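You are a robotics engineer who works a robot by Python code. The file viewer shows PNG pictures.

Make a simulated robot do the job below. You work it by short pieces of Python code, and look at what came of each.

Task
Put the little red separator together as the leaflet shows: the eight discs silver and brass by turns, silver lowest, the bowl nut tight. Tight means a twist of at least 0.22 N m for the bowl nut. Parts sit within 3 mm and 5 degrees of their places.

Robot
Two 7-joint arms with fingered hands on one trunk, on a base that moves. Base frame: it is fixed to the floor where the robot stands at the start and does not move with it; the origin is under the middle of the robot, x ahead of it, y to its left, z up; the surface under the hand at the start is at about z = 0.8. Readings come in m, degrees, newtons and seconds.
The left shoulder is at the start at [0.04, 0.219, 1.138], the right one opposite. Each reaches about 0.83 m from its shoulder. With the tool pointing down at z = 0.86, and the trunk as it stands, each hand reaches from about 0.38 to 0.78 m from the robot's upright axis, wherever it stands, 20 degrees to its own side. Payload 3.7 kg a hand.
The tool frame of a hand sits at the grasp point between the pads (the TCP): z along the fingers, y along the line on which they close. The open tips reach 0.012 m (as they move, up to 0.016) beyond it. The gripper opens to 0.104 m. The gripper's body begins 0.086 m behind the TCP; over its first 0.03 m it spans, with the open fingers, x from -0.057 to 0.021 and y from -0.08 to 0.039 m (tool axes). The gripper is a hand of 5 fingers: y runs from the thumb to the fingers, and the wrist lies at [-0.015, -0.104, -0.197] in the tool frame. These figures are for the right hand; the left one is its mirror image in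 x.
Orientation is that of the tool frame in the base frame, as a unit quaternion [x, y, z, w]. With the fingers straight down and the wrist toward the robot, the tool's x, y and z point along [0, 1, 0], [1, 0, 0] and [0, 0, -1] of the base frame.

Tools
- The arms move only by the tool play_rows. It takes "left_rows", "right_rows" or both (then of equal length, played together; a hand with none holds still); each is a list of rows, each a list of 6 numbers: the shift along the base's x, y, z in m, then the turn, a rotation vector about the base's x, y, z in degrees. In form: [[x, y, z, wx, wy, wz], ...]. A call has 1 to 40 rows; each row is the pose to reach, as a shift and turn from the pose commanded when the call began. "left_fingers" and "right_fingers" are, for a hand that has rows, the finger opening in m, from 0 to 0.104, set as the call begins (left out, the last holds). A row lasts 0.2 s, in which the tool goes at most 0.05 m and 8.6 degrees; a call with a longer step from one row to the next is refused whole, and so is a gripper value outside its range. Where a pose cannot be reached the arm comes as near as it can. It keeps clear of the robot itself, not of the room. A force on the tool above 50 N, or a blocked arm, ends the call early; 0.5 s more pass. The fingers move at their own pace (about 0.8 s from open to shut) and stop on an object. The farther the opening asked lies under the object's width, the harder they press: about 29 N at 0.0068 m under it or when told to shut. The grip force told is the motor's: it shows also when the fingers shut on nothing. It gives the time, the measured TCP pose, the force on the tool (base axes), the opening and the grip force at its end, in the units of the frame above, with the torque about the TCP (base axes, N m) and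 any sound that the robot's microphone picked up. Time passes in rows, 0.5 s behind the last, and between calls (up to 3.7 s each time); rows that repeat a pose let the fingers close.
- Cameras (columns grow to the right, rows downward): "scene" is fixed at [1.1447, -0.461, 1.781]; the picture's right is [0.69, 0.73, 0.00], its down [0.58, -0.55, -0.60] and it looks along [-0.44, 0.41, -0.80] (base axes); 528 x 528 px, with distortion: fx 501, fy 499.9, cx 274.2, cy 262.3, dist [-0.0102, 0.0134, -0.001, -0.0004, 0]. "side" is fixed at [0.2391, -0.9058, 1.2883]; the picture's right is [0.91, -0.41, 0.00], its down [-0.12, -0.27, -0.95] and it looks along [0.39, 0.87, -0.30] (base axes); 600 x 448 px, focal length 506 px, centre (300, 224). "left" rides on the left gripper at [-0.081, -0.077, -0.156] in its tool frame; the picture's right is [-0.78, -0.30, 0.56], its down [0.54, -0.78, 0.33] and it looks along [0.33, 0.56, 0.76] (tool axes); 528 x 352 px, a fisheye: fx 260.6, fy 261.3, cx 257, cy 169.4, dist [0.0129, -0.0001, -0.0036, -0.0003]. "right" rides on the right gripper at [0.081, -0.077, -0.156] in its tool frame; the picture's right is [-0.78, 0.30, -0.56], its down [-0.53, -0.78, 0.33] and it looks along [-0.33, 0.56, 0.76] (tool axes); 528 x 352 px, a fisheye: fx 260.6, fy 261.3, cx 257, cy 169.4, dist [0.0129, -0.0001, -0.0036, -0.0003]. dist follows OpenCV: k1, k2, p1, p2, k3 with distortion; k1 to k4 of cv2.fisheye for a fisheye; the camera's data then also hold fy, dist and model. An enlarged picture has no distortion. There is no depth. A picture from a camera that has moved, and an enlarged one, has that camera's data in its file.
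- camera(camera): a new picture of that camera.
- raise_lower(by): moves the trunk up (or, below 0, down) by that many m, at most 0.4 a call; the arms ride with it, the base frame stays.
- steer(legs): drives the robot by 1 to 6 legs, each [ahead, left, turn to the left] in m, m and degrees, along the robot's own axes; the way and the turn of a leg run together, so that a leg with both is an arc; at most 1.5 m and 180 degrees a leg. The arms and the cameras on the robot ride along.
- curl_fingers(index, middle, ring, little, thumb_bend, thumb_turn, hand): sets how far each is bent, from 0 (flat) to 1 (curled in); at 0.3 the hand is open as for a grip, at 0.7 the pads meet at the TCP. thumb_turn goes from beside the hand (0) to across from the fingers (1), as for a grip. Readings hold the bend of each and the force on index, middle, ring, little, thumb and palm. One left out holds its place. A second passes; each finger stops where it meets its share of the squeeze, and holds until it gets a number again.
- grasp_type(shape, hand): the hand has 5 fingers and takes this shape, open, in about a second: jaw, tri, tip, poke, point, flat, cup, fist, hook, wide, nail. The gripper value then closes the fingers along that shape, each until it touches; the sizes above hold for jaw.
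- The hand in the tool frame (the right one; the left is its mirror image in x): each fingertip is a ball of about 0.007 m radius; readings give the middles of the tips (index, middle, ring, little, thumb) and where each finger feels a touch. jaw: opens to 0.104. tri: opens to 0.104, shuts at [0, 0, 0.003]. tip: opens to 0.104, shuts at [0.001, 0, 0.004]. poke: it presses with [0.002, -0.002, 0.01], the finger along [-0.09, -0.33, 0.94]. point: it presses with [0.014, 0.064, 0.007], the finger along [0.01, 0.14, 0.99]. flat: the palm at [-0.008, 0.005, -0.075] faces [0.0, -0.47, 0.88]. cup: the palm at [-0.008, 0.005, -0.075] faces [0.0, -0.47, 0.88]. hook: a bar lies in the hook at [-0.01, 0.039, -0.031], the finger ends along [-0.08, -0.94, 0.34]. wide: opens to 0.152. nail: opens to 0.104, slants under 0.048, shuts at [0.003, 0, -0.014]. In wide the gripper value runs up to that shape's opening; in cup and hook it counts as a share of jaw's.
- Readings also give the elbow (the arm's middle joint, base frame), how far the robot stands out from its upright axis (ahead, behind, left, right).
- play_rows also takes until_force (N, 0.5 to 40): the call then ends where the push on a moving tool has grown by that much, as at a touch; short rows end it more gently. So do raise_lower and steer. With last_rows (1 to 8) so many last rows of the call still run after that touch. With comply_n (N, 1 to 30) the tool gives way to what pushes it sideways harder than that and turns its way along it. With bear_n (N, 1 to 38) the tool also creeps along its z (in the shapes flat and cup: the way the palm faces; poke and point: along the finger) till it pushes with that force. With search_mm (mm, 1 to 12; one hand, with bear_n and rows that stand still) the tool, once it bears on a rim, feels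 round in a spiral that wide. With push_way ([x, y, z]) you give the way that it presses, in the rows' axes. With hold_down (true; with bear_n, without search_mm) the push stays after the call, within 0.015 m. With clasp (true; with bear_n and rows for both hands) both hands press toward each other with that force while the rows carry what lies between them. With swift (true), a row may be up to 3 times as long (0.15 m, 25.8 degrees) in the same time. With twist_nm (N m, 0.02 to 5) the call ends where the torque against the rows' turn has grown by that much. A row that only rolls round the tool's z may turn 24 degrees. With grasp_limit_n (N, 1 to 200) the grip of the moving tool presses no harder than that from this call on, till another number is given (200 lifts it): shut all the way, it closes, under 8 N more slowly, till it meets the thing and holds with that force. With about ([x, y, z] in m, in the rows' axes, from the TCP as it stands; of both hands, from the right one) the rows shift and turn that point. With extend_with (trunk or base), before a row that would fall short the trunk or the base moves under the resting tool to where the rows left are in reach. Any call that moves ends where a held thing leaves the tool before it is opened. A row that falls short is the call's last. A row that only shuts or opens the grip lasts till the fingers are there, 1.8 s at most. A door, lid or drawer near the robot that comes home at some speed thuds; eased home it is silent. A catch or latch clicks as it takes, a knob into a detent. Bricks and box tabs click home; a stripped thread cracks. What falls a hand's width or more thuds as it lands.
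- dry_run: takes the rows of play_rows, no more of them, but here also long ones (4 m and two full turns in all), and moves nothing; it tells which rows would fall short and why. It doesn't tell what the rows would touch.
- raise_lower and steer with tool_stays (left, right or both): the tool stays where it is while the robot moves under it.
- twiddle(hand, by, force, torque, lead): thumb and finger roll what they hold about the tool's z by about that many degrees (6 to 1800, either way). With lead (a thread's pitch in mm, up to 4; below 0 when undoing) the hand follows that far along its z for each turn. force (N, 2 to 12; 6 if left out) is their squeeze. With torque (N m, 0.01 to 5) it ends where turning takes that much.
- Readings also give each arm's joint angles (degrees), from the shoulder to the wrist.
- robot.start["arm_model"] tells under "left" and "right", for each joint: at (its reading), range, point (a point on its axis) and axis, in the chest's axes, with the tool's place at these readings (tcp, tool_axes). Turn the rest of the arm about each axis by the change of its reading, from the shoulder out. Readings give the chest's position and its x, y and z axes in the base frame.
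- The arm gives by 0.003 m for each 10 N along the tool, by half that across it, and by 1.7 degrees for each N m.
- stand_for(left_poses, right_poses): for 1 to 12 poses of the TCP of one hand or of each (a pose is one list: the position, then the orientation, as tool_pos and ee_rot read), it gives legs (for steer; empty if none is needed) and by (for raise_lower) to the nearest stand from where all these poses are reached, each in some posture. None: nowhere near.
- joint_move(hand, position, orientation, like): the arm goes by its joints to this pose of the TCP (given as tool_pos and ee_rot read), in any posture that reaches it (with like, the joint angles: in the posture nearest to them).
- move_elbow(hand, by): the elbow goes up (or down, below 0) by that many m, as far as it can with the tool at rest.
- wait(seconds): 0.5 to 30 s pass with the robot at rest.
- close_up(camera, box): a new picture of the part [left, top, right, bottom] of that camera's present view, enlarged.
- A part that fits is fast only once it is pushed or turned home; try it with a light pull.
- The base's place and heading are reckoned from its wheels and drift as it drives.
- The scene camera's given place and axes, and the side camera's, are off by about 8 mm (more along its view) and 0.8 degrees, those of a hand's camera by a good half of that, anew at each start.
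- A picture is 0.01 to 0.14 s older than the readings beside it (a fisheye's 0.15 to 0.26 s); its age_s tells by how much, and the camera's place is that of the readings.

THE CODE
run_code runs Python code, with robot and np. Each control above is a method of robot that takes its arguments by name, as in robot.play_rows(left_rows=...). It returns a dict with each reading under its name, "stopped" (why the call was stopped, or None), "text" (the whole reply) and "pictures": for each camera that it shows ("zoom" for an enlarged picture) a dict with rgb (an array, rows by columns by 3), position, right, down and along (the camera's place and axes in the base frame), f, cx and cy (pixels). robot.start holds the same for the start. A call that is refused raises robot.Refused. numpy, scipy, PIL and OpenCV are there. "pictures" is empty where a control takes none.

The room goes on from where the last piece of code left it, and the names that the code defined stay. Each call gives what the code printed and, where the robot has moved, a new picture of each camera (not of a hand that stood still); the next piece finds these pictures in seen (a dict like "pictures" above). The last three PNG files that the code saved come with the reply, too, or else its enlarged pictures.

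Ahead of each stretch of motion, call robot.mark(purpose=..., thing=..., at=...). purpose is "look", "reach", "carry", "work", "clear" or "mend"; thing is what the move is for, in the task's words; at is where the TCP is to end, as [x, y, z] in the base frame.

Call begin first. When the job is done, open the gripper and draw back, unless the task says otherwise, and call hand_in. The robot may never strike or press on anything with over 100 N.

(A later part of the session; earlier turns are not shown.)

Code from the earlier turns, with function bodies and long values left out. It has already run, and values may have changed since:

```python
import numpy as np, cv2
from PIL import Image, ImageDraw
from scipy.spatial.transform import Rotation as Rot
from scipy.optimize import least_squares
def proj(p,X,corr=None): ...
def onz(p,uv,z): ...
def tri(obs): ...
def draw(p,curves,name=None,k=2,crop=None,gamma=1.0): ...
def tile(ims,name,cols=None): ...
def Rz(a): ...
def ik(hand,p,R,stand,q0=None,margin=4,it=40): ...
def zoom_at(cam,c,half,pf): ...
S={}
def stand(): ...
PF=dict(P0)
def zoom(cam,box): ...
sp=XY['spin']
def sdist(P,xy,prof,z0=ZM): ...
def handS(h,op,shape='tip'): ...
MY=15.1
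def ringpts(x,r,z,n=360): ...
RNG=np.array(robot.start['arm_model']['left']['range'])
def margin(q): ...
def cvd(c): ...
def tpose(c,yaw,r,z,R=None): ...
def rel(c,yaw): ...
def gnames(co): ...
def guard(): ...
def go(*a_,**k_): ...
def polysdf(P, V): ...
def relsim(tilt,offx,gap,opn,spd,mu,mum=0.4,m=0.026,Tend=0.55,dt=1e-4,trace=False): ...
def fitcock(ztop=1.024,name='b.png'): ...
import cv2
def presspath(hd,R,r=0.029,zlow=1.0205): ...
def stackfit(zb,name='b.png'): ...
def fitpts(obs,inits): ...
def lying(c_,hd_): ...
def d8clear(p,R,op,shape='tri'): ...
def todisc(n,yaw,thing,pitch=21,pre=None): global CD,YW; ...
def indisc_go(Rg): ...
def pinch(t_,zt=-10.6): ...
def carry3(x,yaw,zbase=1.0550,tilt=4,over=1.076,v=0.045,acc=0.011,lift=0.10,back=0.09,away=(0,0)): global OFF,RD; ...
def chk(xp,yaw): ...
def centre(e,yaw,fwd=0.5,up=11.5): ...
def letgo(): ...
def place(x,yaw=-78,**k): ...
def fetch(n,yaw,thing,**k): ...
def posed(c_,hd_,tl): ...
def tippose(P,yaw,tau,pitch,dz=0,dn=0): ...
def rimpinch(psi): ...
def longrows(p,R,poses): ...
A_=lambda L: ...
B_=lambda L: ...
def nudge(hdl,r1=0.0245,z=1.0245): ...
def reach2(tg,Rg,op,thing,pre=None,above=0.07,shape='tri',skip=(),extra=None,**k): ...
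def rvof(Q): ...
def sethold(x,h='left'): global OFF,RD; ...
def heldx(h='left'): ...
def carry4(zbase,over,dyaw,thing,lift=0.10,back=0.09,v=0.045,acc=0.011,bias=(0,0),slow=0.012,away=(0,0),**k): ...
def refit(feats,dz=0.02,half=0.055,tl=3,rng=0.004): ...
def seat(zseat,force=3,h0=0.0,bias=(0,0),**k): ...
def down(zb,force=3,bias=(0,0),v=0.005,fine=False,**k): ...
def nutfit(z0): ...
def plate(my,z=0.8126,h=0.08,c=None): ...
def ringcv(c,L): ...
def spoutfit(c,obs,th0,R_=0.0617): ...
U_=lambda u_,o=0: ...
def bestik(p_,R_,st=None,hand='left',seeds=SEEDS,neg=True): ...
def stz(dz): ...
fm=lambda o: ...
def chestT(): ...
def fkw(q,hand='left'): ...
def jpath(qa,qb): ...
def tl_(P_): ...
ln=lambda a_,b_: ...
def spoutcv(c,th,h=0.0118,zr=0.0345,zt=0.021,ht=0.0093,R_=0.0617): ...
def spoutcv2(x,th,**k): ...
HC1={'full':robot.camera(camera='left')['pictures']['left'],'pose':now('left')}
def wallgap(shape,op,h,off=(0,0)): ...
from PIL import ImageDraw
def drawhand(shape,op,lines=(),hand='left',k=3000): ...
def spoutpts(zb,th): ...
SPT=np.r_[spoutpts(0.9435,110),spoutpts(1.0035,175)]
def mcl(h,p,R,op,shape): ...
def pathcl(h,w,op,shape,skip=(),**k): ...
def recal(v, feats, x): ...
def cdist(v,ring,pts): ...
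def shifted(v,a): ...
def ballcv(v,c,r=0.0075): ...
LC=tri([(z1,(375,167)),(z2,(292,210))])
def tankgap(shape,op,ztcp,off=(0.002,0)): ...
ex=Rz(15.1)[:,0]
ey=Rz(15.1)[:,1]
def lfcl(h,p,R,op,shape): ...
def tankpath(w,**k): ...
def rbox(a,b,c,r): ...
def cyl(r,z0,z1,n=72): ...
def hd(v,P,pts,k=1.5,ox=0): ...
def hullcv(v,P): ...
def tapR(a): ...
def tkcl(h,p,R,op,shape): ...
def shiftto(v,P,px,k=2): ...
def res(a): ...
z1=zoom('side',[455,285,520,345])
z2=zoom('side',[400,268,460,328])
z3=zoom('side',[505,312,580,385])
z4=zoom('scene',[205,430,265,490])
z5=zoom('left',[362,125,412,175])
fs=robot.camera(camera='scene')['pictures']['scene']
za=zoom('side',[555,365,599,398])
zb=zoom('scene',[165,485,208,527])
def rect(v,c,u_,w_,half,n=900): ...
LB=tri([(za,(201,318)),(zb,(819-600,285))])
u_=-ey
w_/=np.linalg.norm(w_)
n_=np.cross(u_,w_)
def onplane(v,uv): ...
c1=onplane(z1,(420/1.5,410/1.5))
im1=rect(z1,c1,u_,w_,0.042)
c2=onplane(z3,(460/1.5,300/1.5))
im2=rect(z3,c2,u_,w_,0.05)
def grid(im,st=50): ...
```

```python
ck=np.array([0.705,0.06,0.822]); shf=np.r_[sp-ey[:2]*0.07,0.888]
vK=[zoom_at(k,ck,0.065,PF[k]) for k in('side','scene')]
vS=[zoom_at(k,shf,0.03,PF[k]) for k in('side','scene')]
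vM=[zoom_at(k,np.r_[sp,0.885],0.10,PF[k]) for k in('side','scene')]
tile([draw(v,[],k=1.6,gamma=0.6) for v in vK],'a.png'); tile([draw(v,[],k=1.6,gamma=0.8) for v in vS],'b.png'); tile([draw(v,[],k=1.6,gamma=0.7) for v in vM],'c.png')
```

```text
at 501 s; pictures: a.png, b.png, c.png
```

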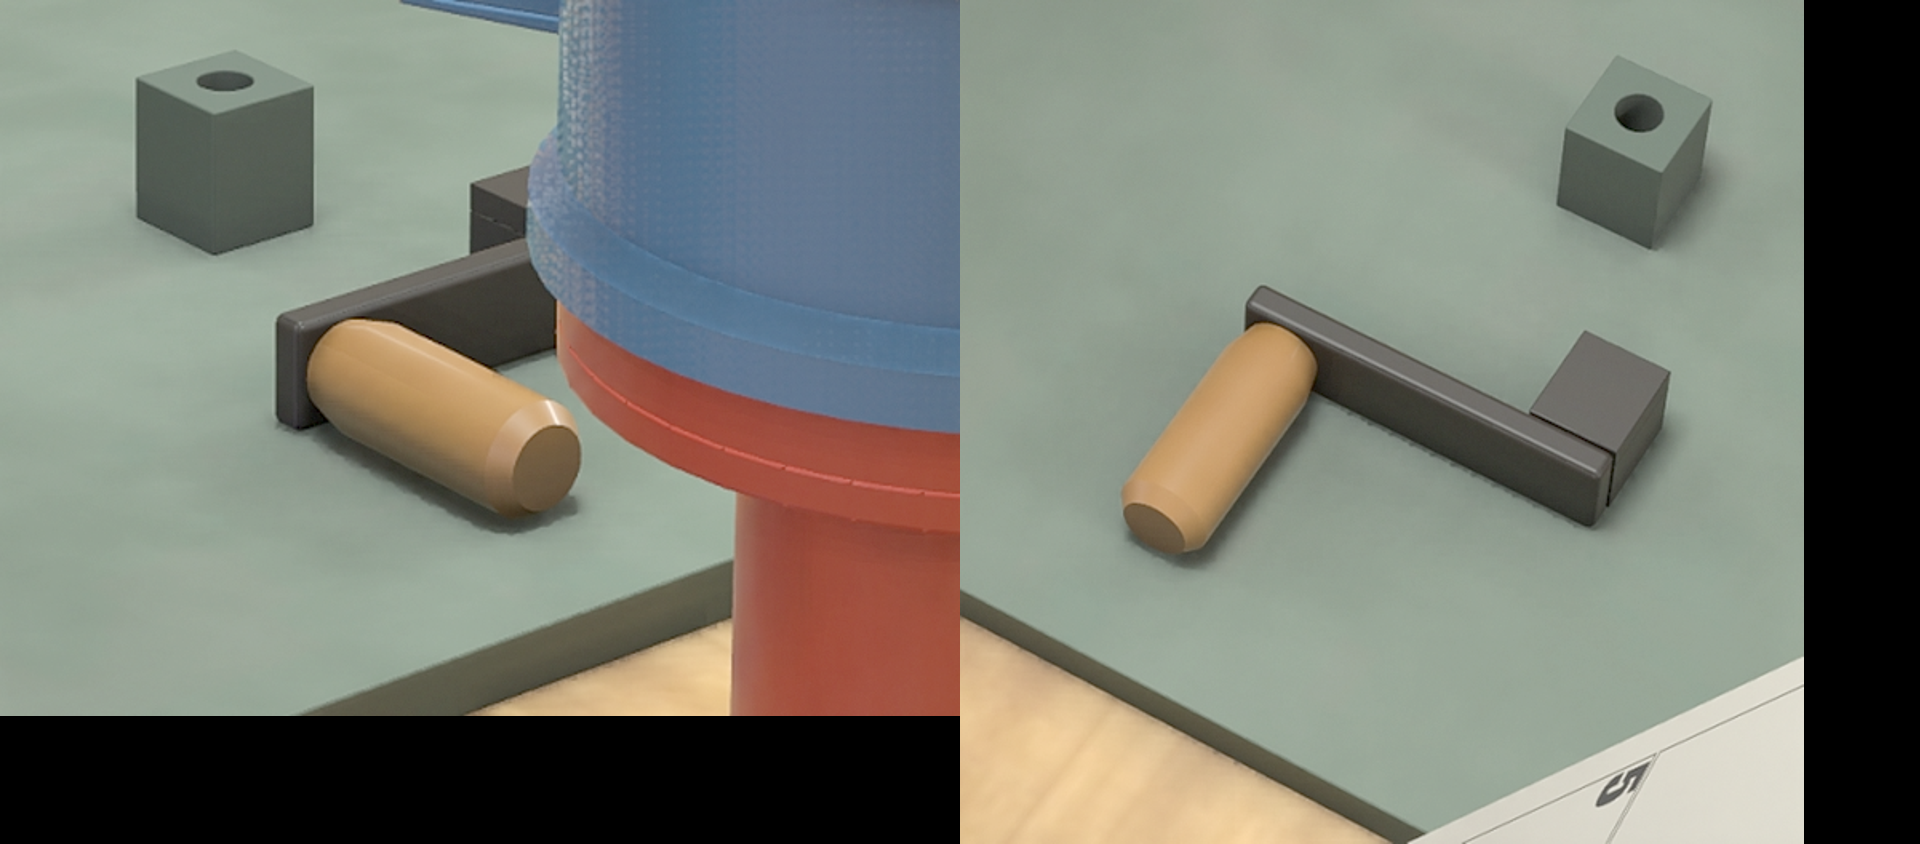

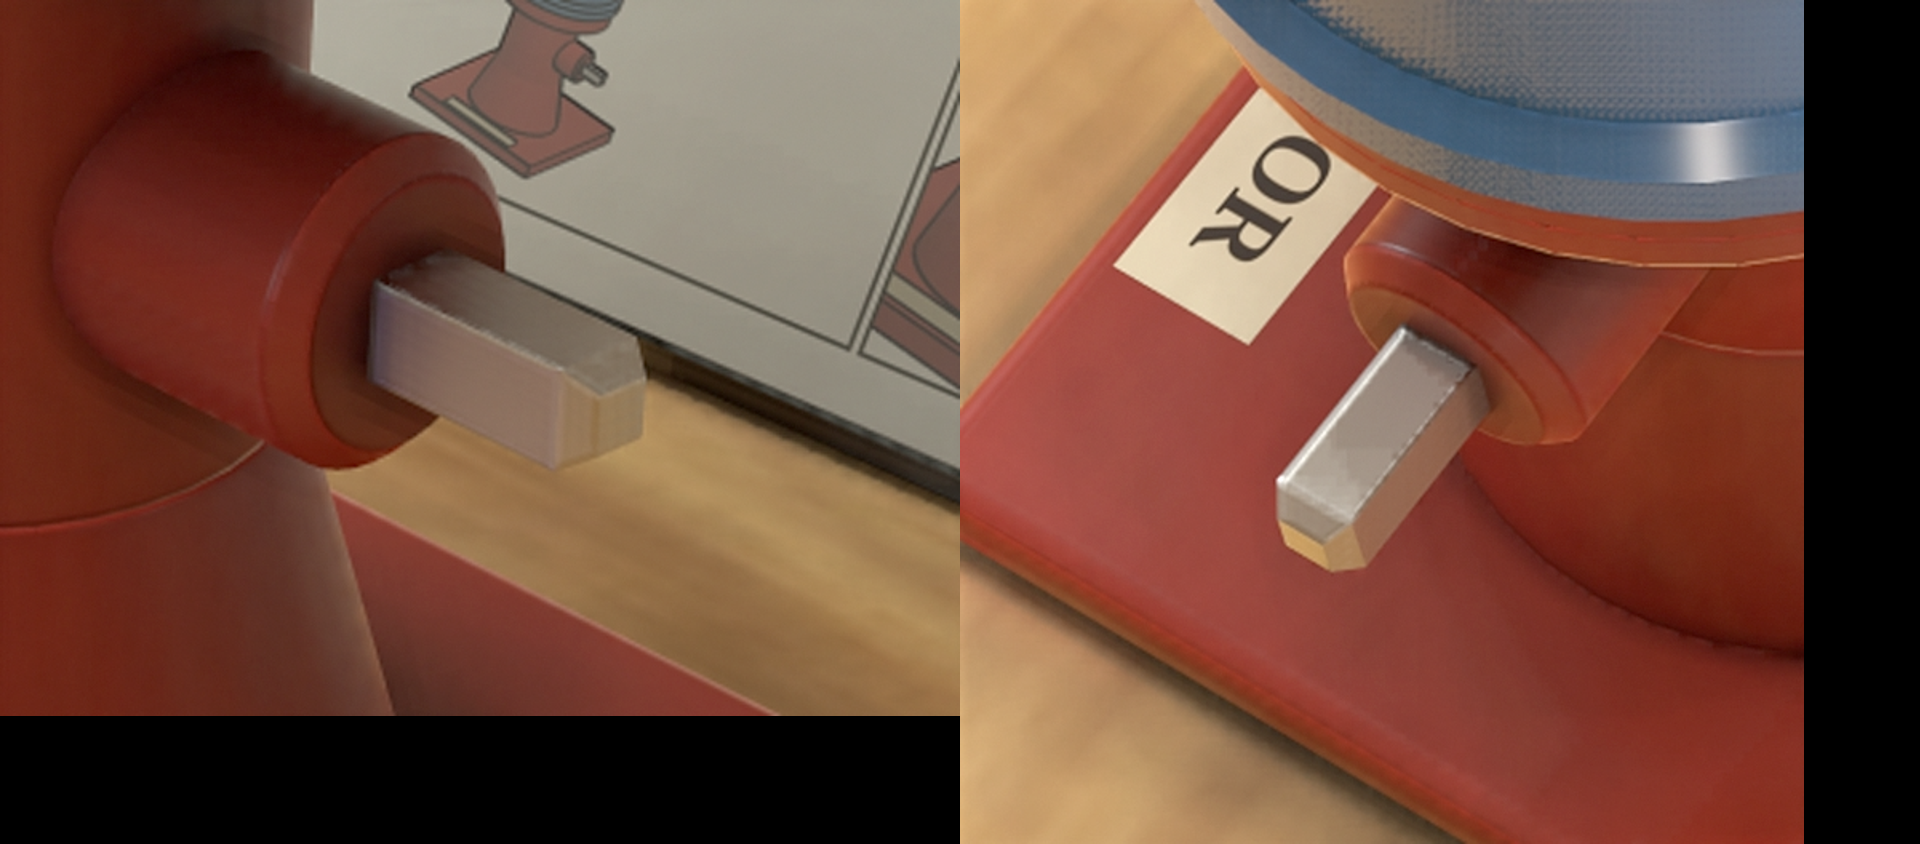

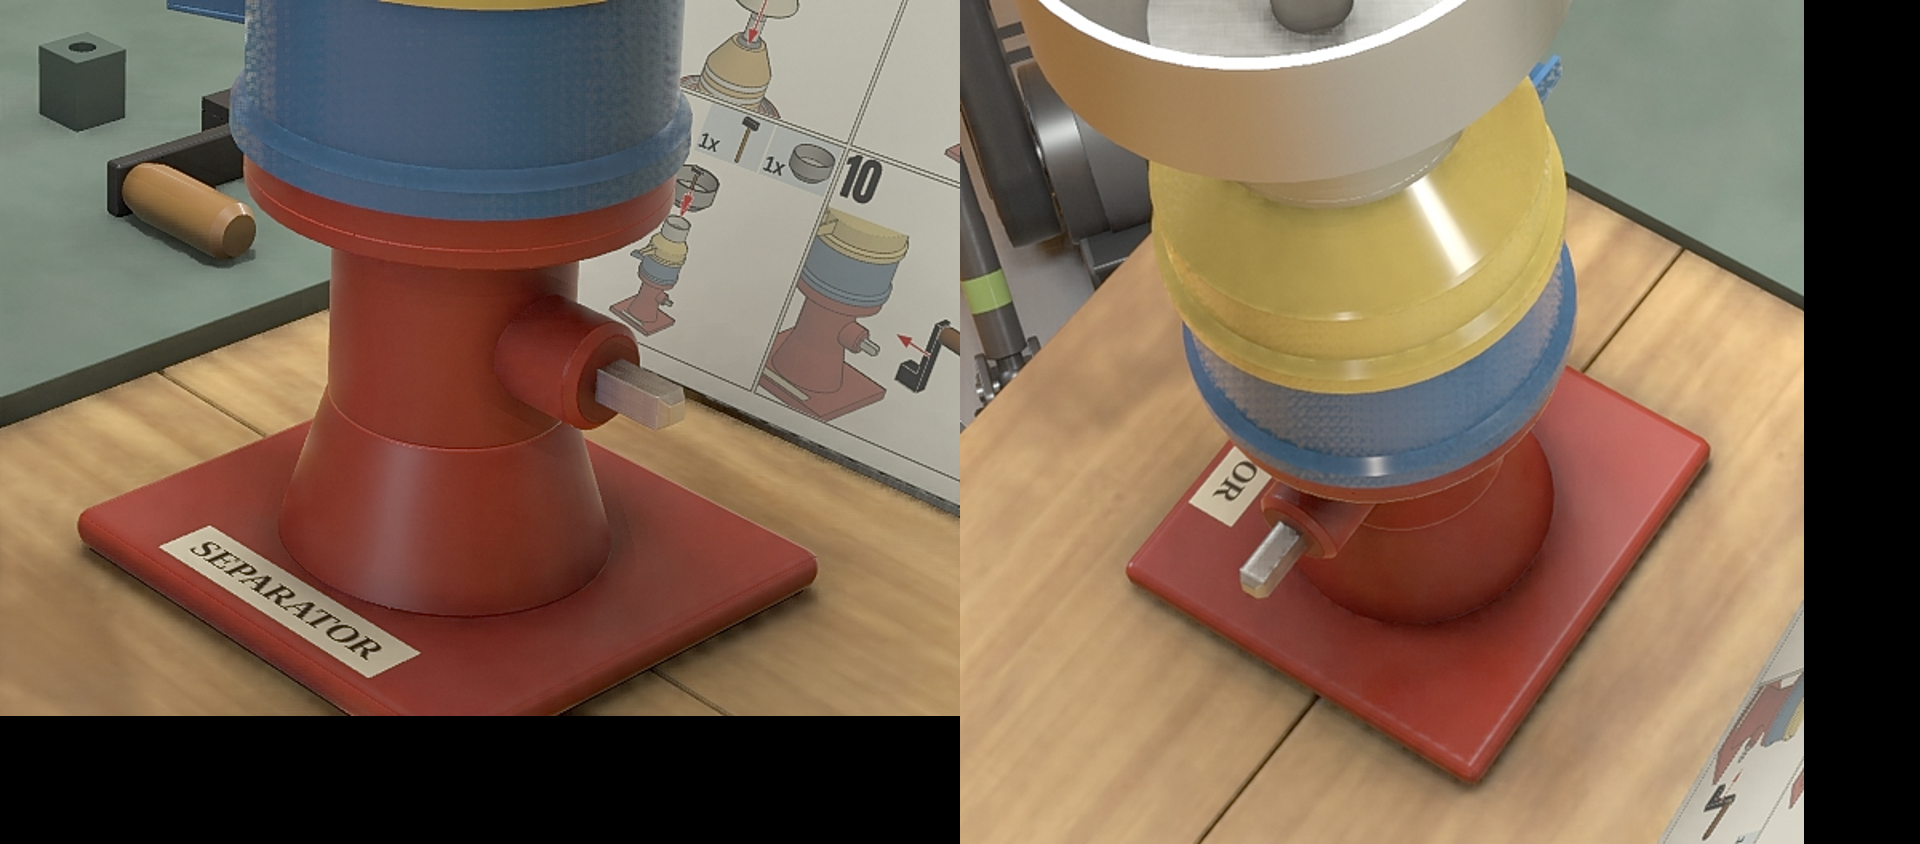

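```python
def pres(v,P,px,k=1.6,ox=0): return (proj(v,np.array(P))-(np.array(px,float)-[ox,0])/k).ravel()
def shpts(a):
    o=np.array([a[0],a[1],a[2]])*1e-3; Q=Rz(MY+a[7])@Rot.from_rotvec([0,np.radians(a[8]),0]).as_matrix(); h,h2,L1,L2=a[3]/2e3,a[4]/2e3,a[5]*1e-3,a[6]*1e-3
    return lambda sx,lev,sz: o+Q@np.array([sx*(h2 if lev==2 else h),-(0,L1,L2)[lev],sz*(h2 if lev==2 else h)])
def res(a):
    f=shpts(a)
    return np.r_[pres(vS[0],[f(-1,0,1),f(-1,0,-1),f(-1,1,1),f(-1,1,-1),f(-1,2,1),f(1,2,1),f(1,2,-1),f(-1,2,-1),f(1,0,1),f(1,1,1)],[(372,284),(368,378),(562,371),(555,469),(599,396),(645,378),(642,438),(597,457),(436,252),(637,337)]),
     pres(vS[1],[f(-1,0,1),f(1,0,1),f(-1,1,1),f(1,1,1),f(-1,2,1),f(1,2,1),f(1,2,-1),f(-1,2,-1),f(1,1,-1),f(1,0,-1)],[(1405,325),(1477,366),(1277,483),(1352,520),(1280,521),(1326,544),(1334,572),(1287,550),(1365,567),(1490,412)],ox=960)]
s=least_squares(res,[682,-252,888,10,6,23,26,0.1,0.1],diff_step=1e-5); print(s.x.round(2),np.abs(s.fun).max().round(1)); ash=s.x.copy()
SH0=ash[:3]*1e-3; print('collar face rel. spindle',((SH0[:2]-sp)@ex[:2]*1e3).round(1),((SH0[:2]-sp)@ey[:2]*1e3).round(1))
RLIE=Rz(MY)@np.array([[0,0,-1],[0,1,0],[1,0,0.]])   # crank frame as it lies: x up, z toward the robot
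def cyly(r,y0,y1,z,n=48):
    t=np.linspace(0,2*np.pi,n,endpoint=False); return np.r_[np.c_[r*np.cos(t),np.full(n,y0),z+r*np.sin(t)],np.c_[r*np.cos(t),np.full(n,y1),z+r*np.sin(t)]]
def crk(d):
    hw,Lh,th,za,zh,rh,Lk=np.array(d)*1e-3
    hub=np.array([[i*hw,j*Lh,k*hw] for i in(-1,1) for j in(0,1) for k in(-1,1)])
    arm=rbox(hw,th/2,(za+hw)/2,0.0012)+[0,-th/2,(za-hw)/2]
    hdl=np.r_[cyly(rh,-th-0.008,-Lk+0.004,zh),cyly(rh-0.003,-th,-Lk,zh)]
    return hub,arm,hdl
def res(a):
    o=a[:3]*1e-3; Q=Rot.from_rotvec(np.radians(a[3:6])).as_matrix()@RLIE; d=a[6:]; hub,arm,hdl=[x_@Q.T+o for x_ in crk(d)]; hw,Lh=d[0]*1e-3,d[1]*1e-3
    f=lambda x,y,z: o+Q@np.array([x,y,z])
    return np.r_[pres(vK[1],[f(hw,Lh,hw),f(hw,Lh,-hw),f(hw,0,hw),f(hw,0,-hw),f(-hw,Lh,-hw),f(0,-d[6]*1e-3,d[4]*1e-3)],[(1586,331),(1670,373),(1531,412),(1614,452),(1664,422),(1153,528)],ox=960),
      pres(vK[0],[f(0,-d[6]*1e-3,d[4]*1e-3),f(hw,Lh,hw)],[(547,468),(471,185)]),
      hd(vK[1],arm,[(1300,303),(1500,399),(1254,292),(1245,315),(1350,406),(1550,506),(1601,515)],1.6,960),
      hd(vK[0],arm,[(276,370),(330,302),(500,247),(287,426),(520,359)],1.6),
      hd(vK[1],hdl,[(1200,378),(1140,460),(1290,418),(1225,512)],1.6,960),hd(vK[0],hdl,[(430,340),(530,389),(370,442),(470,496)],1.6),(a[4:6]*0)]
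s=least_squares(res,[738,80,822,0.1,0.1,0.1,10.5,25,8,85,75,11,64],diff_step=1e-5); print(s.x.round(2),np.abs(s.fun).max().round(1),np.sqrt((s.fun**2).mean())); ak=s.x.copy()
KD=ak[6:].copy(); KO=ak[:3]*1e-3; KQ=Rot.from_rotvec(np.radians(ak[3:6])).as_matrix()@RLIE
def kcv(v,o,Q): return [hullcv(v,x_@Q.T+o) for x_ in crk(KD)]
tile([draw(v,kcv(v,KO,KQ),k=1.6,gamma=0.6) for v in vK],'a.png')
HC1z=HC1['crank']; draw(HC1z,[],k=2,gamma=0.45).crop((0,480,400,800)).resize((1200,960),Image.LANCZOS).save('b.png')
```

```text
[ 6.8262e+02 -2.5300e+02  8.8833e+02  9.6100e+00  5.9700e+00  2.2040e+01
  2.4990e+01  1.1400e+00 -7.1000e-01] 5.0
collar face rel. spindle 0.5 -60.8
[744.22  80.8  825.84  -1.46  -3.47   0.96   9.82  27.42   4.54 921.66
  70.7   10.71  61.47] 19.6 4.974858781045469
at 501 s; pictures: a.png, b.png
```

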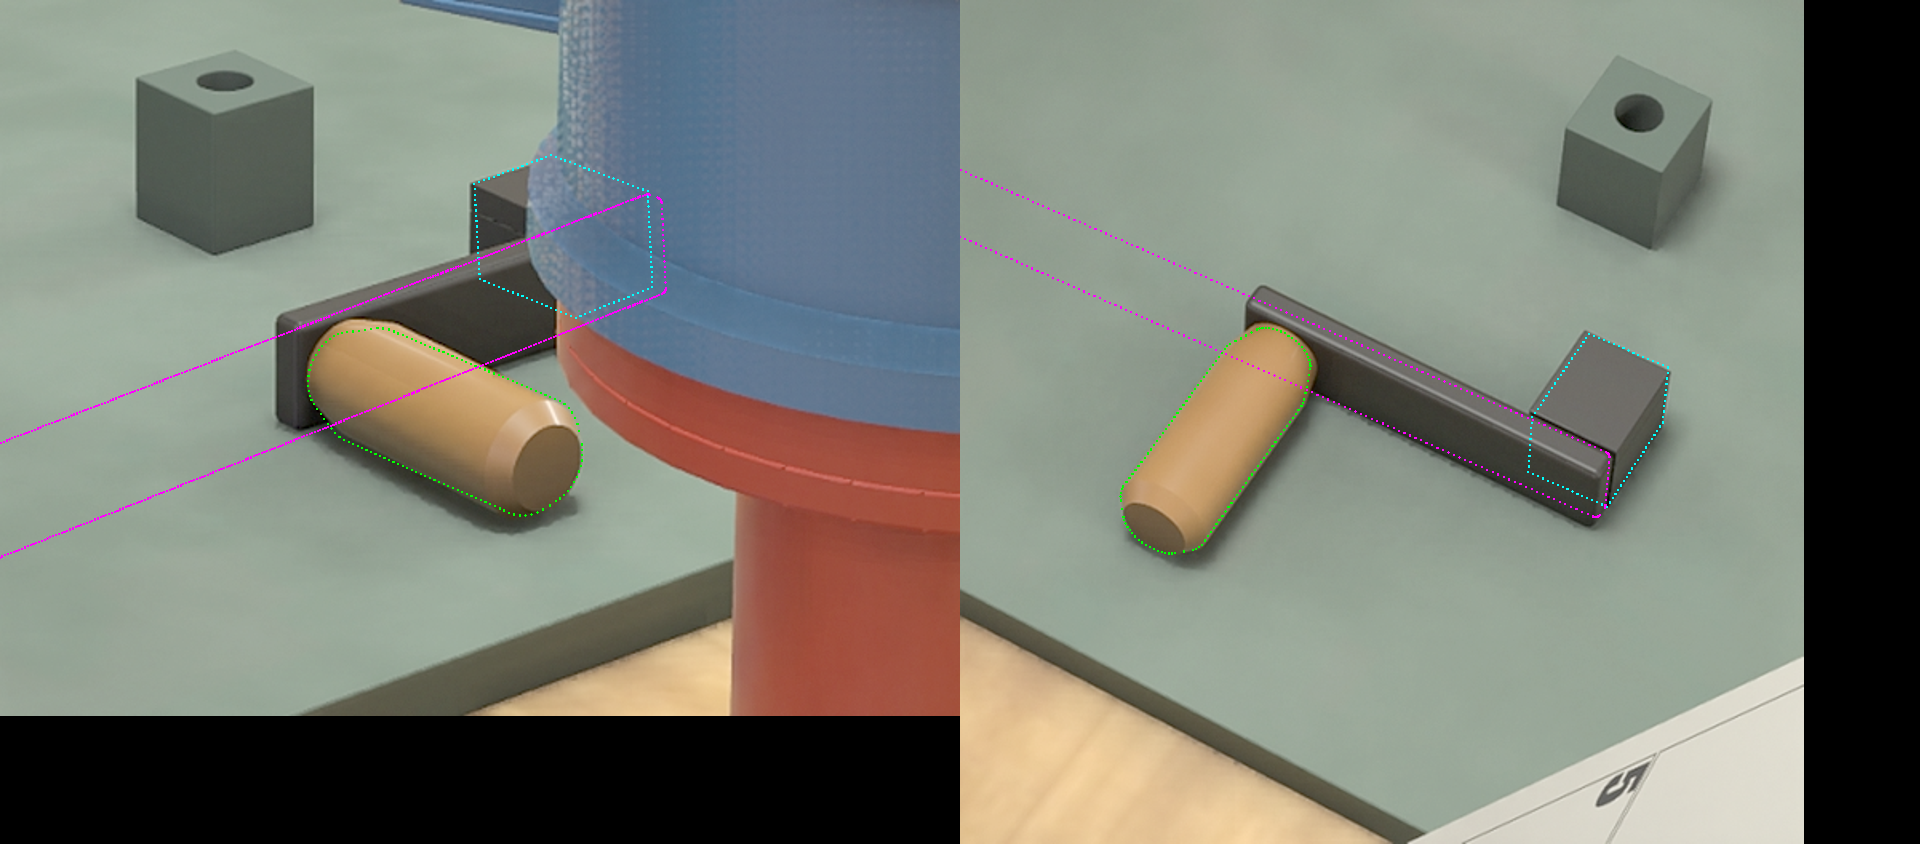

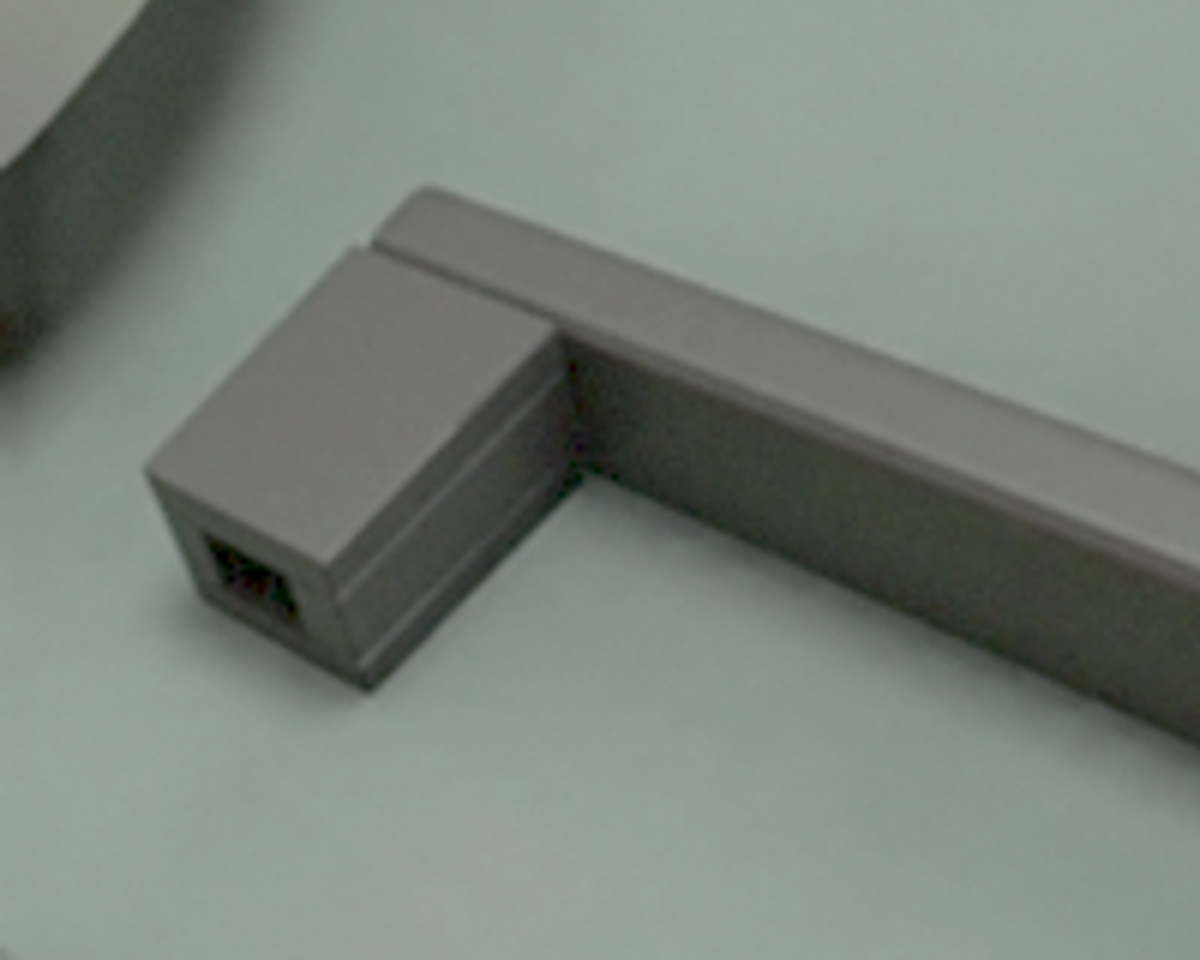

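```python
lo=[730,70,818,-3,-3,-6,9,20,6,70,60,9,55]; hi=[755,90,826,3,3,6,12,30,10,95,80,12,70]
s=least_squares(res,[741,82,822,0.1,0.1,0.1,10.5,25,8,80,70,11,64],diff_step=1e-5,bounds=(lo,hi)); print(s.x.round(2),np.abs(s.fun).max().round(1),np.sqrt((s.fun**2).mean())); ak=s.x.copy()
KD=ak[6:].copy(); KO=ak[:3]*1e-3; KQ=Rot.from_rotvec(np.radians(ak[3:6])).as_matrix()@RLIE
tile([draw(v,kcv(v,KO,KQ),k=1.6,gamma=0.6) for v in vK],'a.png')
x0=np.r_[sp,0,0,0]
prof=[(0.050,0.8126),(0.036,0.8626),(0.036,0.92),(0.062,0.9305),(0.062,0.9345),(0.066,0.9435)]
tile([draw(v,[ringpts(x0,r_,z_,120) for r_,z_ in prof],k=1.6,gamma=0.7) for v in vM[:1]],'b.png')
```

```text
[ 7.4298e+02  8.2330e+01  8.2367e+02 -3.4000e-01 -2.0000e-02  3.9000e-01
  1.0390e+01  2.6210e+01  6.9200e+00  7.9780e+01  6.9500e+01  1.0750e+01
  6.3800e+01] 2.4 0.868985536686504
at 501 s; pictures: a.png, b.png
```

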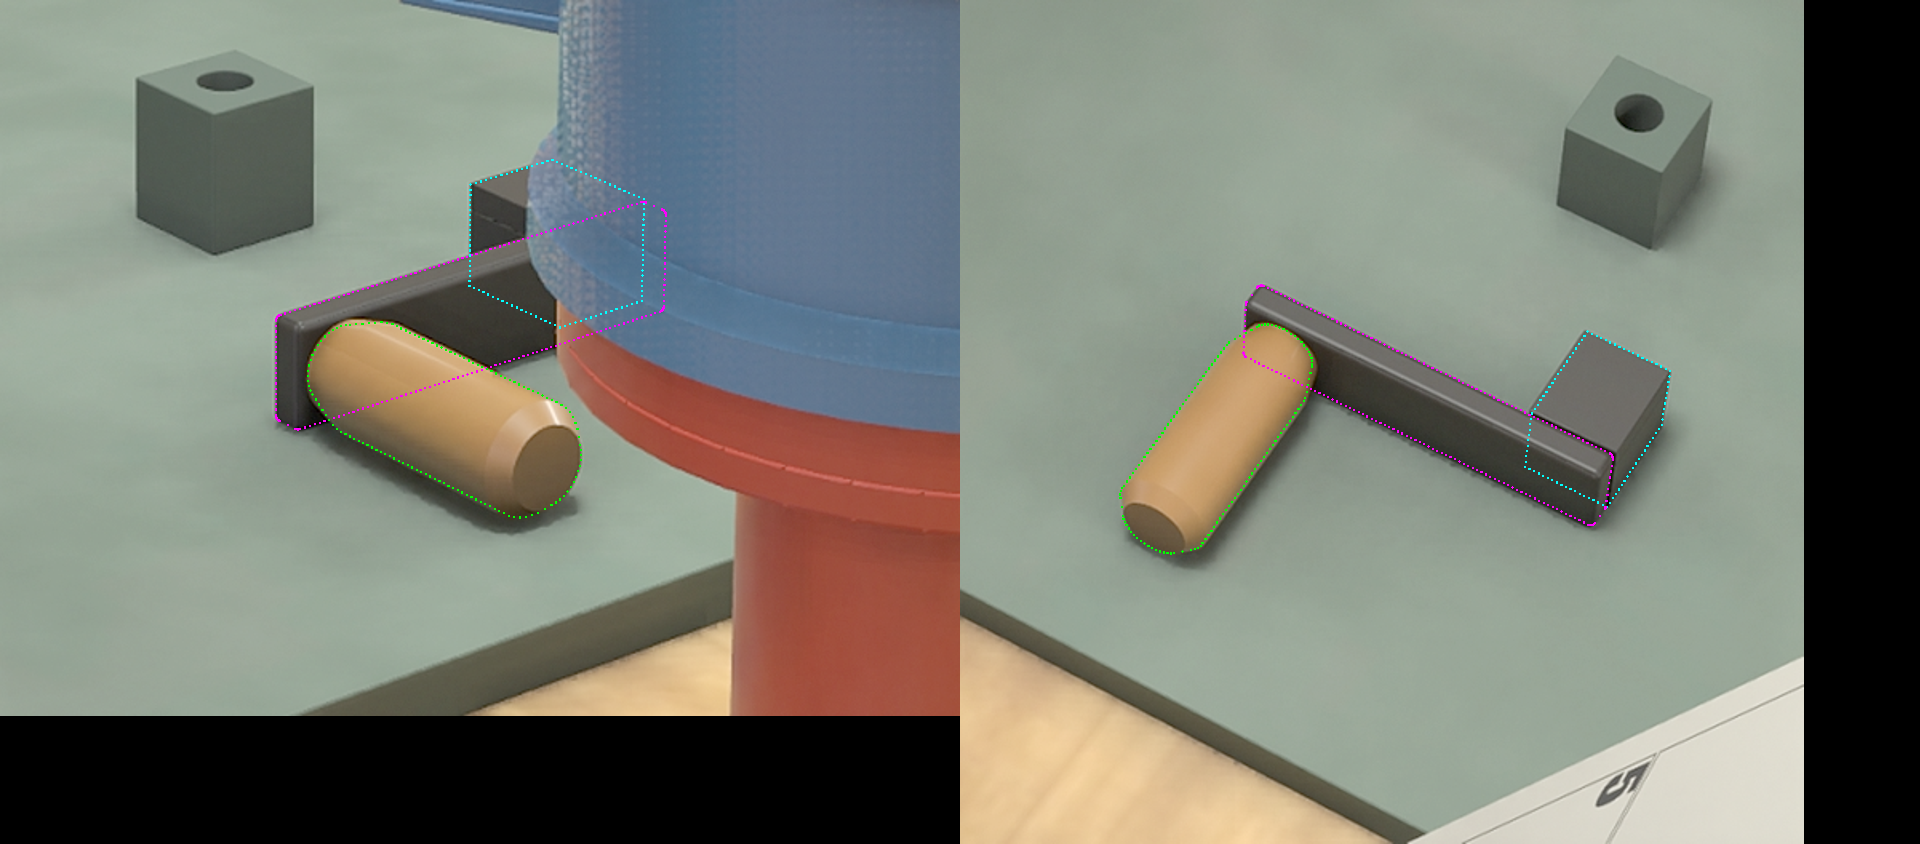

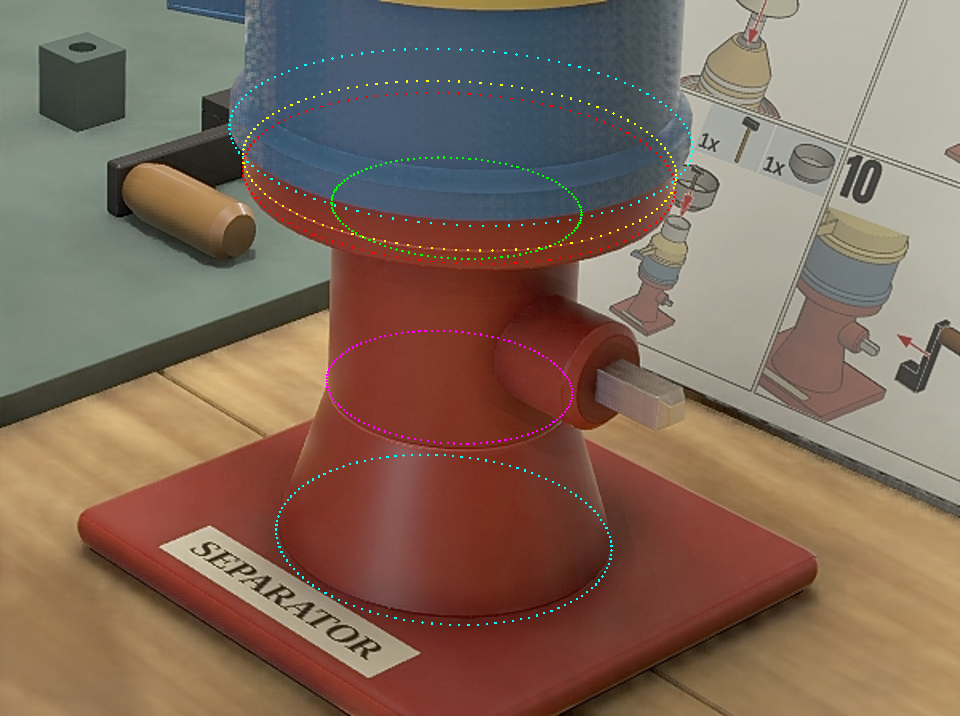

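```python
KD=np.array([10.4,26.1,7.2,80,69.8,10.9,64.])
KF=Rz(MY+0.4); KOF=SH0-KF@[0,0.026,0]     # final crank frame and origin
def frame(y,z):
    y=np.array(y,float); z=np.array(z,float); z/=np.linalg.norm(z); y-=z*(y@z); y/=np.linalg.norm(y); return np.c_[np.cross(y,z),y,z]
def gripK(y,z,pt,off=(0,-0.002,0.0035)):
    G_=frame(y,z); return np.array(pt)-G_@np.array(off),G_
GL_arm=gripK([0,-1,0],[-1,0,0],[0.002,-0.0036,0.041]); GL_hdl=gripK([0,0,-1],[-1,0,0],[0,-0.044,0.0698])
g=np.radians(10)
GR_d=gripK([0,0,-1],[np.cos(g),np.sin(g),0],[0,0.011,0]); GR_a=gripK([0,-1,0],[1,0,0],[0,-0.0036,0.024])
b_=np.radians(35); GR_h=gripK([np.cos(b_),0,np.sin(b_)],[np.sin(b_),0,-np.cos(b_)],[0,-0.027,0.0698])
def world(G_,o,Q): return o+Q@G_[0],Q@G_[1]
MP3=[(0.0,0.050),(0.002,0.050),(0.050,0.036),(0.1168,0.036),(0.117,0.062),(0.131,0.062),(0.1315,0.066),(0.202,0.066),(0.204,0.062),(0.228,0.062),(0.252,0.042),(0.3008,0.042),(0.301,0.048),(0.332,0.080),(0.3788,0.080)]
COL=np.concatenate([cyly(r_,y_,y_,0,36) for r_,y_ in[(0.013,0),(0.016,0.003),(0.016,0.008),(0.016,0.013),(0.016,0.018),(0.016,0.024)]])@KF.T+SH0
def mcl3(h,p,R,op,shape='tri',det=False):
    o=handS(h,op,shape); P=o[:,:3]@R.T+p
    d=np.c_[sdist(P,sp,MP3,0.8117),np.linalg.norm(P[:,None]-SPT[None],axis=2).min(1),np.linalg.norm(P[:,None]-COL[None],axis=2).min(1),P[:,2]-0.8135]-o[:,3:4]
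    return (d.min(0)*1e3).round().tolist(),[(o[i,:3]*1e3).round().tolist() for i in d.argmin(0)] if det else ''
rs=np.random.default_rng(0)
def allik(hand,p_,R_,n=25,st=None):
    st=stand() if st is None else st; out=[]; lo,hi=RNG[:,0],RNG[:,1]
    for i in range(n):
        q,ep,er,Pj=ik(hand,p_,R_,st,lo+(hi-lo)*(0.15+0.7*rs.random(7)))
        if ep<0.001 and er<0.5: out.append((margin(q).min(),q,Pj))
    return sorted(out,key=lambda t:-t[0])
for n_,G_,op in(('d',GR_d,0.018),('a',GR_a,0.004),('h',GR_h,0.018)):
    p_,R_=world(G_,KOF,KF); print(n_,p_.round(3),mcl3('right',p_,R_,op,det=True),mcl3('right',p_,R_,op+0.016)[0])
    for m_,q,Pj in allik('right',p_,R_)[:4]: print('   ',round(m_),q.round(),np.round(Pj[3],2))
print(S['right_joint angles'],S['arm_model']['right'][0] if isinstance(S['arm_model']['right'],list) else {k:(v if k!='joints' else [j['range'] for j in v]) for k,v in S['arm_model']['right'].items()})
```

```text
d [ 0.683 -0.269  0.886] ([20.0, 93.0, -2.0, 29.0], [[-0.0, -21.0, -14.0], [-15.0, -71.0, -154.0], [-11.0, 16.0, 2.0], [-13.0, 35.0, -37.0]]) [14.0, 93.0, 4.0, 23.0]
    49 [  46.   28.  -58.   75. -115.   35.  -17.] [ 0.21 -0.4   1.02]
    49 [  69.   33.  -98.   75. -102.   15.   -1.] [ 0.25 -0.44  1.11]
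    35 [  32.   14.  -26.   75. -129.   53.  -33.] [ 0.21 -0.33  0.96]
    24 [  83.   28. -123.   75.   35.   -1. -121.] [ 0.28 -0.43  1.16]
a [ 0.688 -0.284  0.912] ([16.0, 48.0, 15.0, 29.0], [[-0.0, -16.0, -20.0], [81.0, -77.0, -156.0], [-0.0, -12.0, -9.0], [-15.0, -104.0, -197.0]]) [11.0, 48.0, 9.0, 29.0]
    40 [ 33.  17. -57.  73. 118.  44.  12.] [ 0.2  -0.33  0.96]
    30 [  65.   20. -113.   73.  -33.  -69. -142.] [ 0.28 -0.38  1.07]
    27 [  61.   21. -106.   73.  -37.  -67. -145.] [ 0.27 -0.38  1.06]
    16 [  48.   22.  -85.   73.  -48.  -58. -156.] [ 0.24 -0.38  1.01]
h [ 0.696 -0.304  0.962] ([32.0, 56.0, 65.0, 129.0], [[7.0, 29.0, -48.0], [81.0, -77.0, -156.0], [-0.0, -16.0, 2.0], [-0.0, -16.0, 2.0]]) [32.0, 56.0, 63.0, 124.0]
    60 [ 69.  37. -83.  78.  48. -10.  28.] [ 0.23 -0.45  1.12]
    57 [ 73.  37. -90.  78.  34.  -7.  46.] [ 0.24 -0.46  1.13]
    56 [ 56.  33. -62.  78.  61. -20.   1.] [ 0.22 -0.43  1.06]
    52 [ 49.  29. -48.  78.  60. -27.  -9.] [ 0.22 -0.41  1.03]
[127.0, 57.1, -87.8, 87.9, -99.8, 99.8, -133.8] {'at': [122.57, 24.71, -84.51, 81.15, -94.63, 92.86, -123.84], 'range': [[-66.0, 170.0], [-23.0, 147.0], [-147.0, 147.0], [2.0, 144.0], [-164.0, 164.0], [-115.0, 115.0], [-172.0, 172.0]], 'point': [[0.0373, -0.1514, 0.0006], [0.0373, -0.2199, 0.0005], [0.1101, -0.2598, 0.0472], [0.2858, -0.3346, 0.1622], [0.3386, -0.2679, 0.2064], [0.4207, -0.1029, 0.2816], [0.454, -0.1028, 0.2378]], 'axis': [[0.0, -1.0, -0.0007], [0.5403, 0.0006, -0.8415], [0.7644, -0.4183, 0.4906], [-0.5715, -0.0875, 0.8159], [0.4124, 0.829, 0.3778], [-0.661, 0.5577, -0.502], [0.6055, 0.0013, -0.7958]], 'slides': [False, False, False, False, False, False, False], 'tcp': [0.5261, -0.0876, 0.0849], 'tool_axes': [[0.0, 1.0, 0.0016], [1.0, 0.0, 0.0046], [0.0046, 0.0016,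 -1.0]]}
at 501 s; pictures: none, as the robot has not moved
```

```python
GL=gripK([0,0,-1],[-1,0,0],[0,-0.040,0.0698],off=(0,-0.001,0.0035)); GR=gripK([0,-1,0],[1,0,0],[-0.001,-0.0036,0.023],off=(0,-0.003,0.0035))
def hh(pl,Rl,opl,pr,Rr,opr,det=False):
    a=handS('left',opl,'tri'); b=handS('right',opr,'tri'); A=a[:,:3]@Rl.T+pl; B=b[:,:3]@Rr.T+pr
    D=np.linalg.norm(A[:,None]-B[None],axis=2)-a[:,3][:,None]-b[:,3][None]; i,j=np.unravel_index(D.argmin(),D.shape)
    return (round(D.min()*1e3),(a[i]*1e3).round(),(b[j]*1e3).round()) if det else round(D.min()*1e3)
print(hh(*GL,0.018,*GR,0.026,True),hh(*GL,0.018,*GR,0.004,True),hh(*GL,0.034,*GR,0.004,True))
st=stand(); pk,Rk=world(GL,KO,KQ); print(pk.round(4))
qpk=ik('left',pk,Rk,st,np.array([83,48,-116,111,30,-59,95.]))[0]; print('pick',qpk.round())
pf,Rf=world(GR,KOF,KF)
qfA=np.array([50,20,-85,73,130,58,25.]); qfB=np.array([65,20,-113,73,-33,-69,-142.])
for q0 in(qfA,qfB): q,ep,er,Pj=ik('right',pf,Rf,st,q0.copy()); print('final',q.round(),ep,er,margin(q).min())
def Kh(psi,th,rho): return Rz(psi)@Rot.from_rotvec([0,-np.radians(th),0]).as_matrix()@Rot.from_rotvec([np.radians(rho),0,0]).as_matrix()
out=[]
for o in [(0.50,0.02,1.0),(0.47,-0.05,1.0),(0.50,0.02,1.10),(0.45,-0.10,1.10),(0.45,-0.10,0.98)]:
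  for psi in(30,45,60,75):
    for th in(15,30,45,60):
      for rho in(-20,0,20):
        Q=Kh(psi,th,rho); o_=np.array(o); pl,Rl=world(GL,o_,Q); pr,Rr=world(GR,o_,Q)
        ql,e1,r1,Pl=ik('left',pl,Rl,st,qpk.copy())
        if e1>0.001 or r1>0.5: continue
        for tag,q0 in(('A',qfA),('B',qfB)):
            qr,e2,r2,Pr=ik('right',pr,Rr,st,q0.copy())
            if e2>0.001 or r2>0.5: continue
            out.append((round(min(margin(ql).min(),margin(qr).min())),o,psi,th,rho,tag,ql.round(),qr.round(),Pr[3].round(2),Pr[5].round(2)))
out.sort(key=lambda t:-t[0])
for t in out[:14]: print(t)
```

```text
(9, array([ 11.,  27., -10.,   8.]), array([-0., 20.,  2.,  8.])) (12, array([ 11.,  27., -10.,   8.]), array([-0.,  9.,  2.,  8.])) (7, array([11., 30., -6.,  8.]), array([-0.,  9.,  2.,  8.]))
[0.6874 0.0254 0.8275]
pick [  79.   36. -109.   93.   40.  -75.  112.]
final [ 48.  22. -85.  73. 132.  58.  24.] 1.0909928087960182e-05 0.001580889113931587 32.30811231401955
final [  65.   20. -113.   73.  -33.  -69. -142.] 4.39399285712712e-05 0.00438188276416184 30.412505438293834
(32, (0.47, -0.05, 1.0), 45, 30, 0, 'A', array([ 87.,  39., -79., 108., 107., -83., 136.]), array([ 34.,  26., -97., 111.,  93.,  73.,  37.]), array([ 0.17, -0.37,  0.97]), array([ 0.27, -0.11,  0.91]))
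(31, (0.5, 0.02, 1.0), 45, 15, 0, 'A', array([ 85.,  56., -82., 103., 123., -80., 111.]), array([ 39.,  16., -98., 113., 115.,  71.,  12.]), array([ 0.22, -0.33,  0.97]), array([ 0.29, -0.05,  0.96]))
(31, (0.5, 0.02, 1.0), 45, 30, 0, 'A', array([ 89.,  51., -81., 109., 111., -84., 125.]), array([ 36.,  13., -98., 101.,  97.,  74.,  33.]), array([ 0.21, -0.31,  0.95]), array([ 0.3 , -0.04,  0.91]))
(31, (0.5, 0.02, 1.0), 60, 15, 0, 'A', array([ 83.,  63., -79., 111., 119., -71., 126.]), array([ 45.,  23., -97., 113., 113.,  53.,  24.]), array([ 0.22, -0.38,  0.99]), array([ 0.32, -0.1 ,  0.96]))
(31, (0.45, -0.1, 0.98), 45, 30, 0, 'A', array([ 84.,  30., -78., 105., 101., -82., 141.]), array([ 33.,  35., -97., 111.,  88.,  73.,  45.]), array([ 0.14, -0.41,  0.98]), array([ 0.25, -0.16,  0.89]))
(30, (0.5, 0.02, 1.0), 60, 30, 0, 'A', array([ 87.,  55., -79., 114., 107., -81., 141.]), array([ 40.,  19., -97., 102.,  93.,  59.,  47.]), array([ 0.21, -0.35,  0.97]), array([ 0.33, -0.09,  0.91]))
(29, (0.5, 0.02, 1.0), 45, 15, -20, 'A', array([ 86.,  67., -84., 115., 122., -66.,  97.]), array([  41.,   14., -102.,  105.,  101.,   76.,    7.]), array([ 0.23, -0.33,  0.97]), array([ 0.3 , -0.05,  0.92]))
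(28, (0.5, 0.02, 1.1), 45, 30, -20, 'A', array([103.,  58., -78., 116., 118., -83., 116.]), array([ 45.,  10., -98., 109.,  98.,  80.,  10.]), array([ 0.26, -0.31,  0.98]), array([ 0.32, -0.03,  0.98]))
(28, (0.45, -0.1, 0.98), 30, 30, 0, 'A', array([ 85.,  26., -80.,  99., 106., -85., 125.]), array([ 29.,  28., -97., 110.,  91.,  87.,  31.]), array([ 0.15, -0.37,  0.95]), array([ 0.25, -0.1 ,  0.89]))
(27, (0.47, -0.05, 1.0), 30, 30, 0, 'A', array([ 89.,  35., -81., 103., 111., -87., 121.]), array([ 31.,  18., -98., 108.,  95.,  88.,  25.]), array([ 0.18, -0.33,  0.95]), array([ 0.27, -0.05,  0.91]))
(27, (0.45, -0.1, 0.98), 45, 15, -20, 'A', array([ 80.,  46., -80., 117., 104., -59., 120.]), array([  38.,   37., -102.,  115.,   90.,   74.,   19.]), array([ 0.15, -0.42,  1.  ]), array([ 0.25, -0.17,  0.9 ]))
(26, (0.5, 0.02, 1.0), 30, 15, 0, 'A', array([ 87.,  49., -85.,  96., 126., -88.,  99.]), array([ 35.,   7., -98., 108., 112.,  89.,   5.]), array([ 0.23, -0.28,  0.95]), array([0.28, 0.01, 0.96]))
(26, (0.5, 0.02, 1.0), 30, 30, 0, 'A', array([ 91.,  47., -84., 105., 114., -88., 111.]), array([ 32.,   4., -99.,  96.,  98.,  89.,  23.]), array([ 0.22, -0.27,  0.94]), array([0.3 , 0.02, 0.91]))
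(26, (0.5, 0.02, 1.0), 60, 15, 0, 'B', array([ 83.,  63., -79., 111., 119., -71., 126.]), array([  67.,   16., -121.,  113.,  -58.,  -75., -143.]), array([ 0.3 , -0.37,  1.08]), array([ 0.32, -0.1 ,  0.96]))
at 501 s; pictures: none, as the robot has not moved
```

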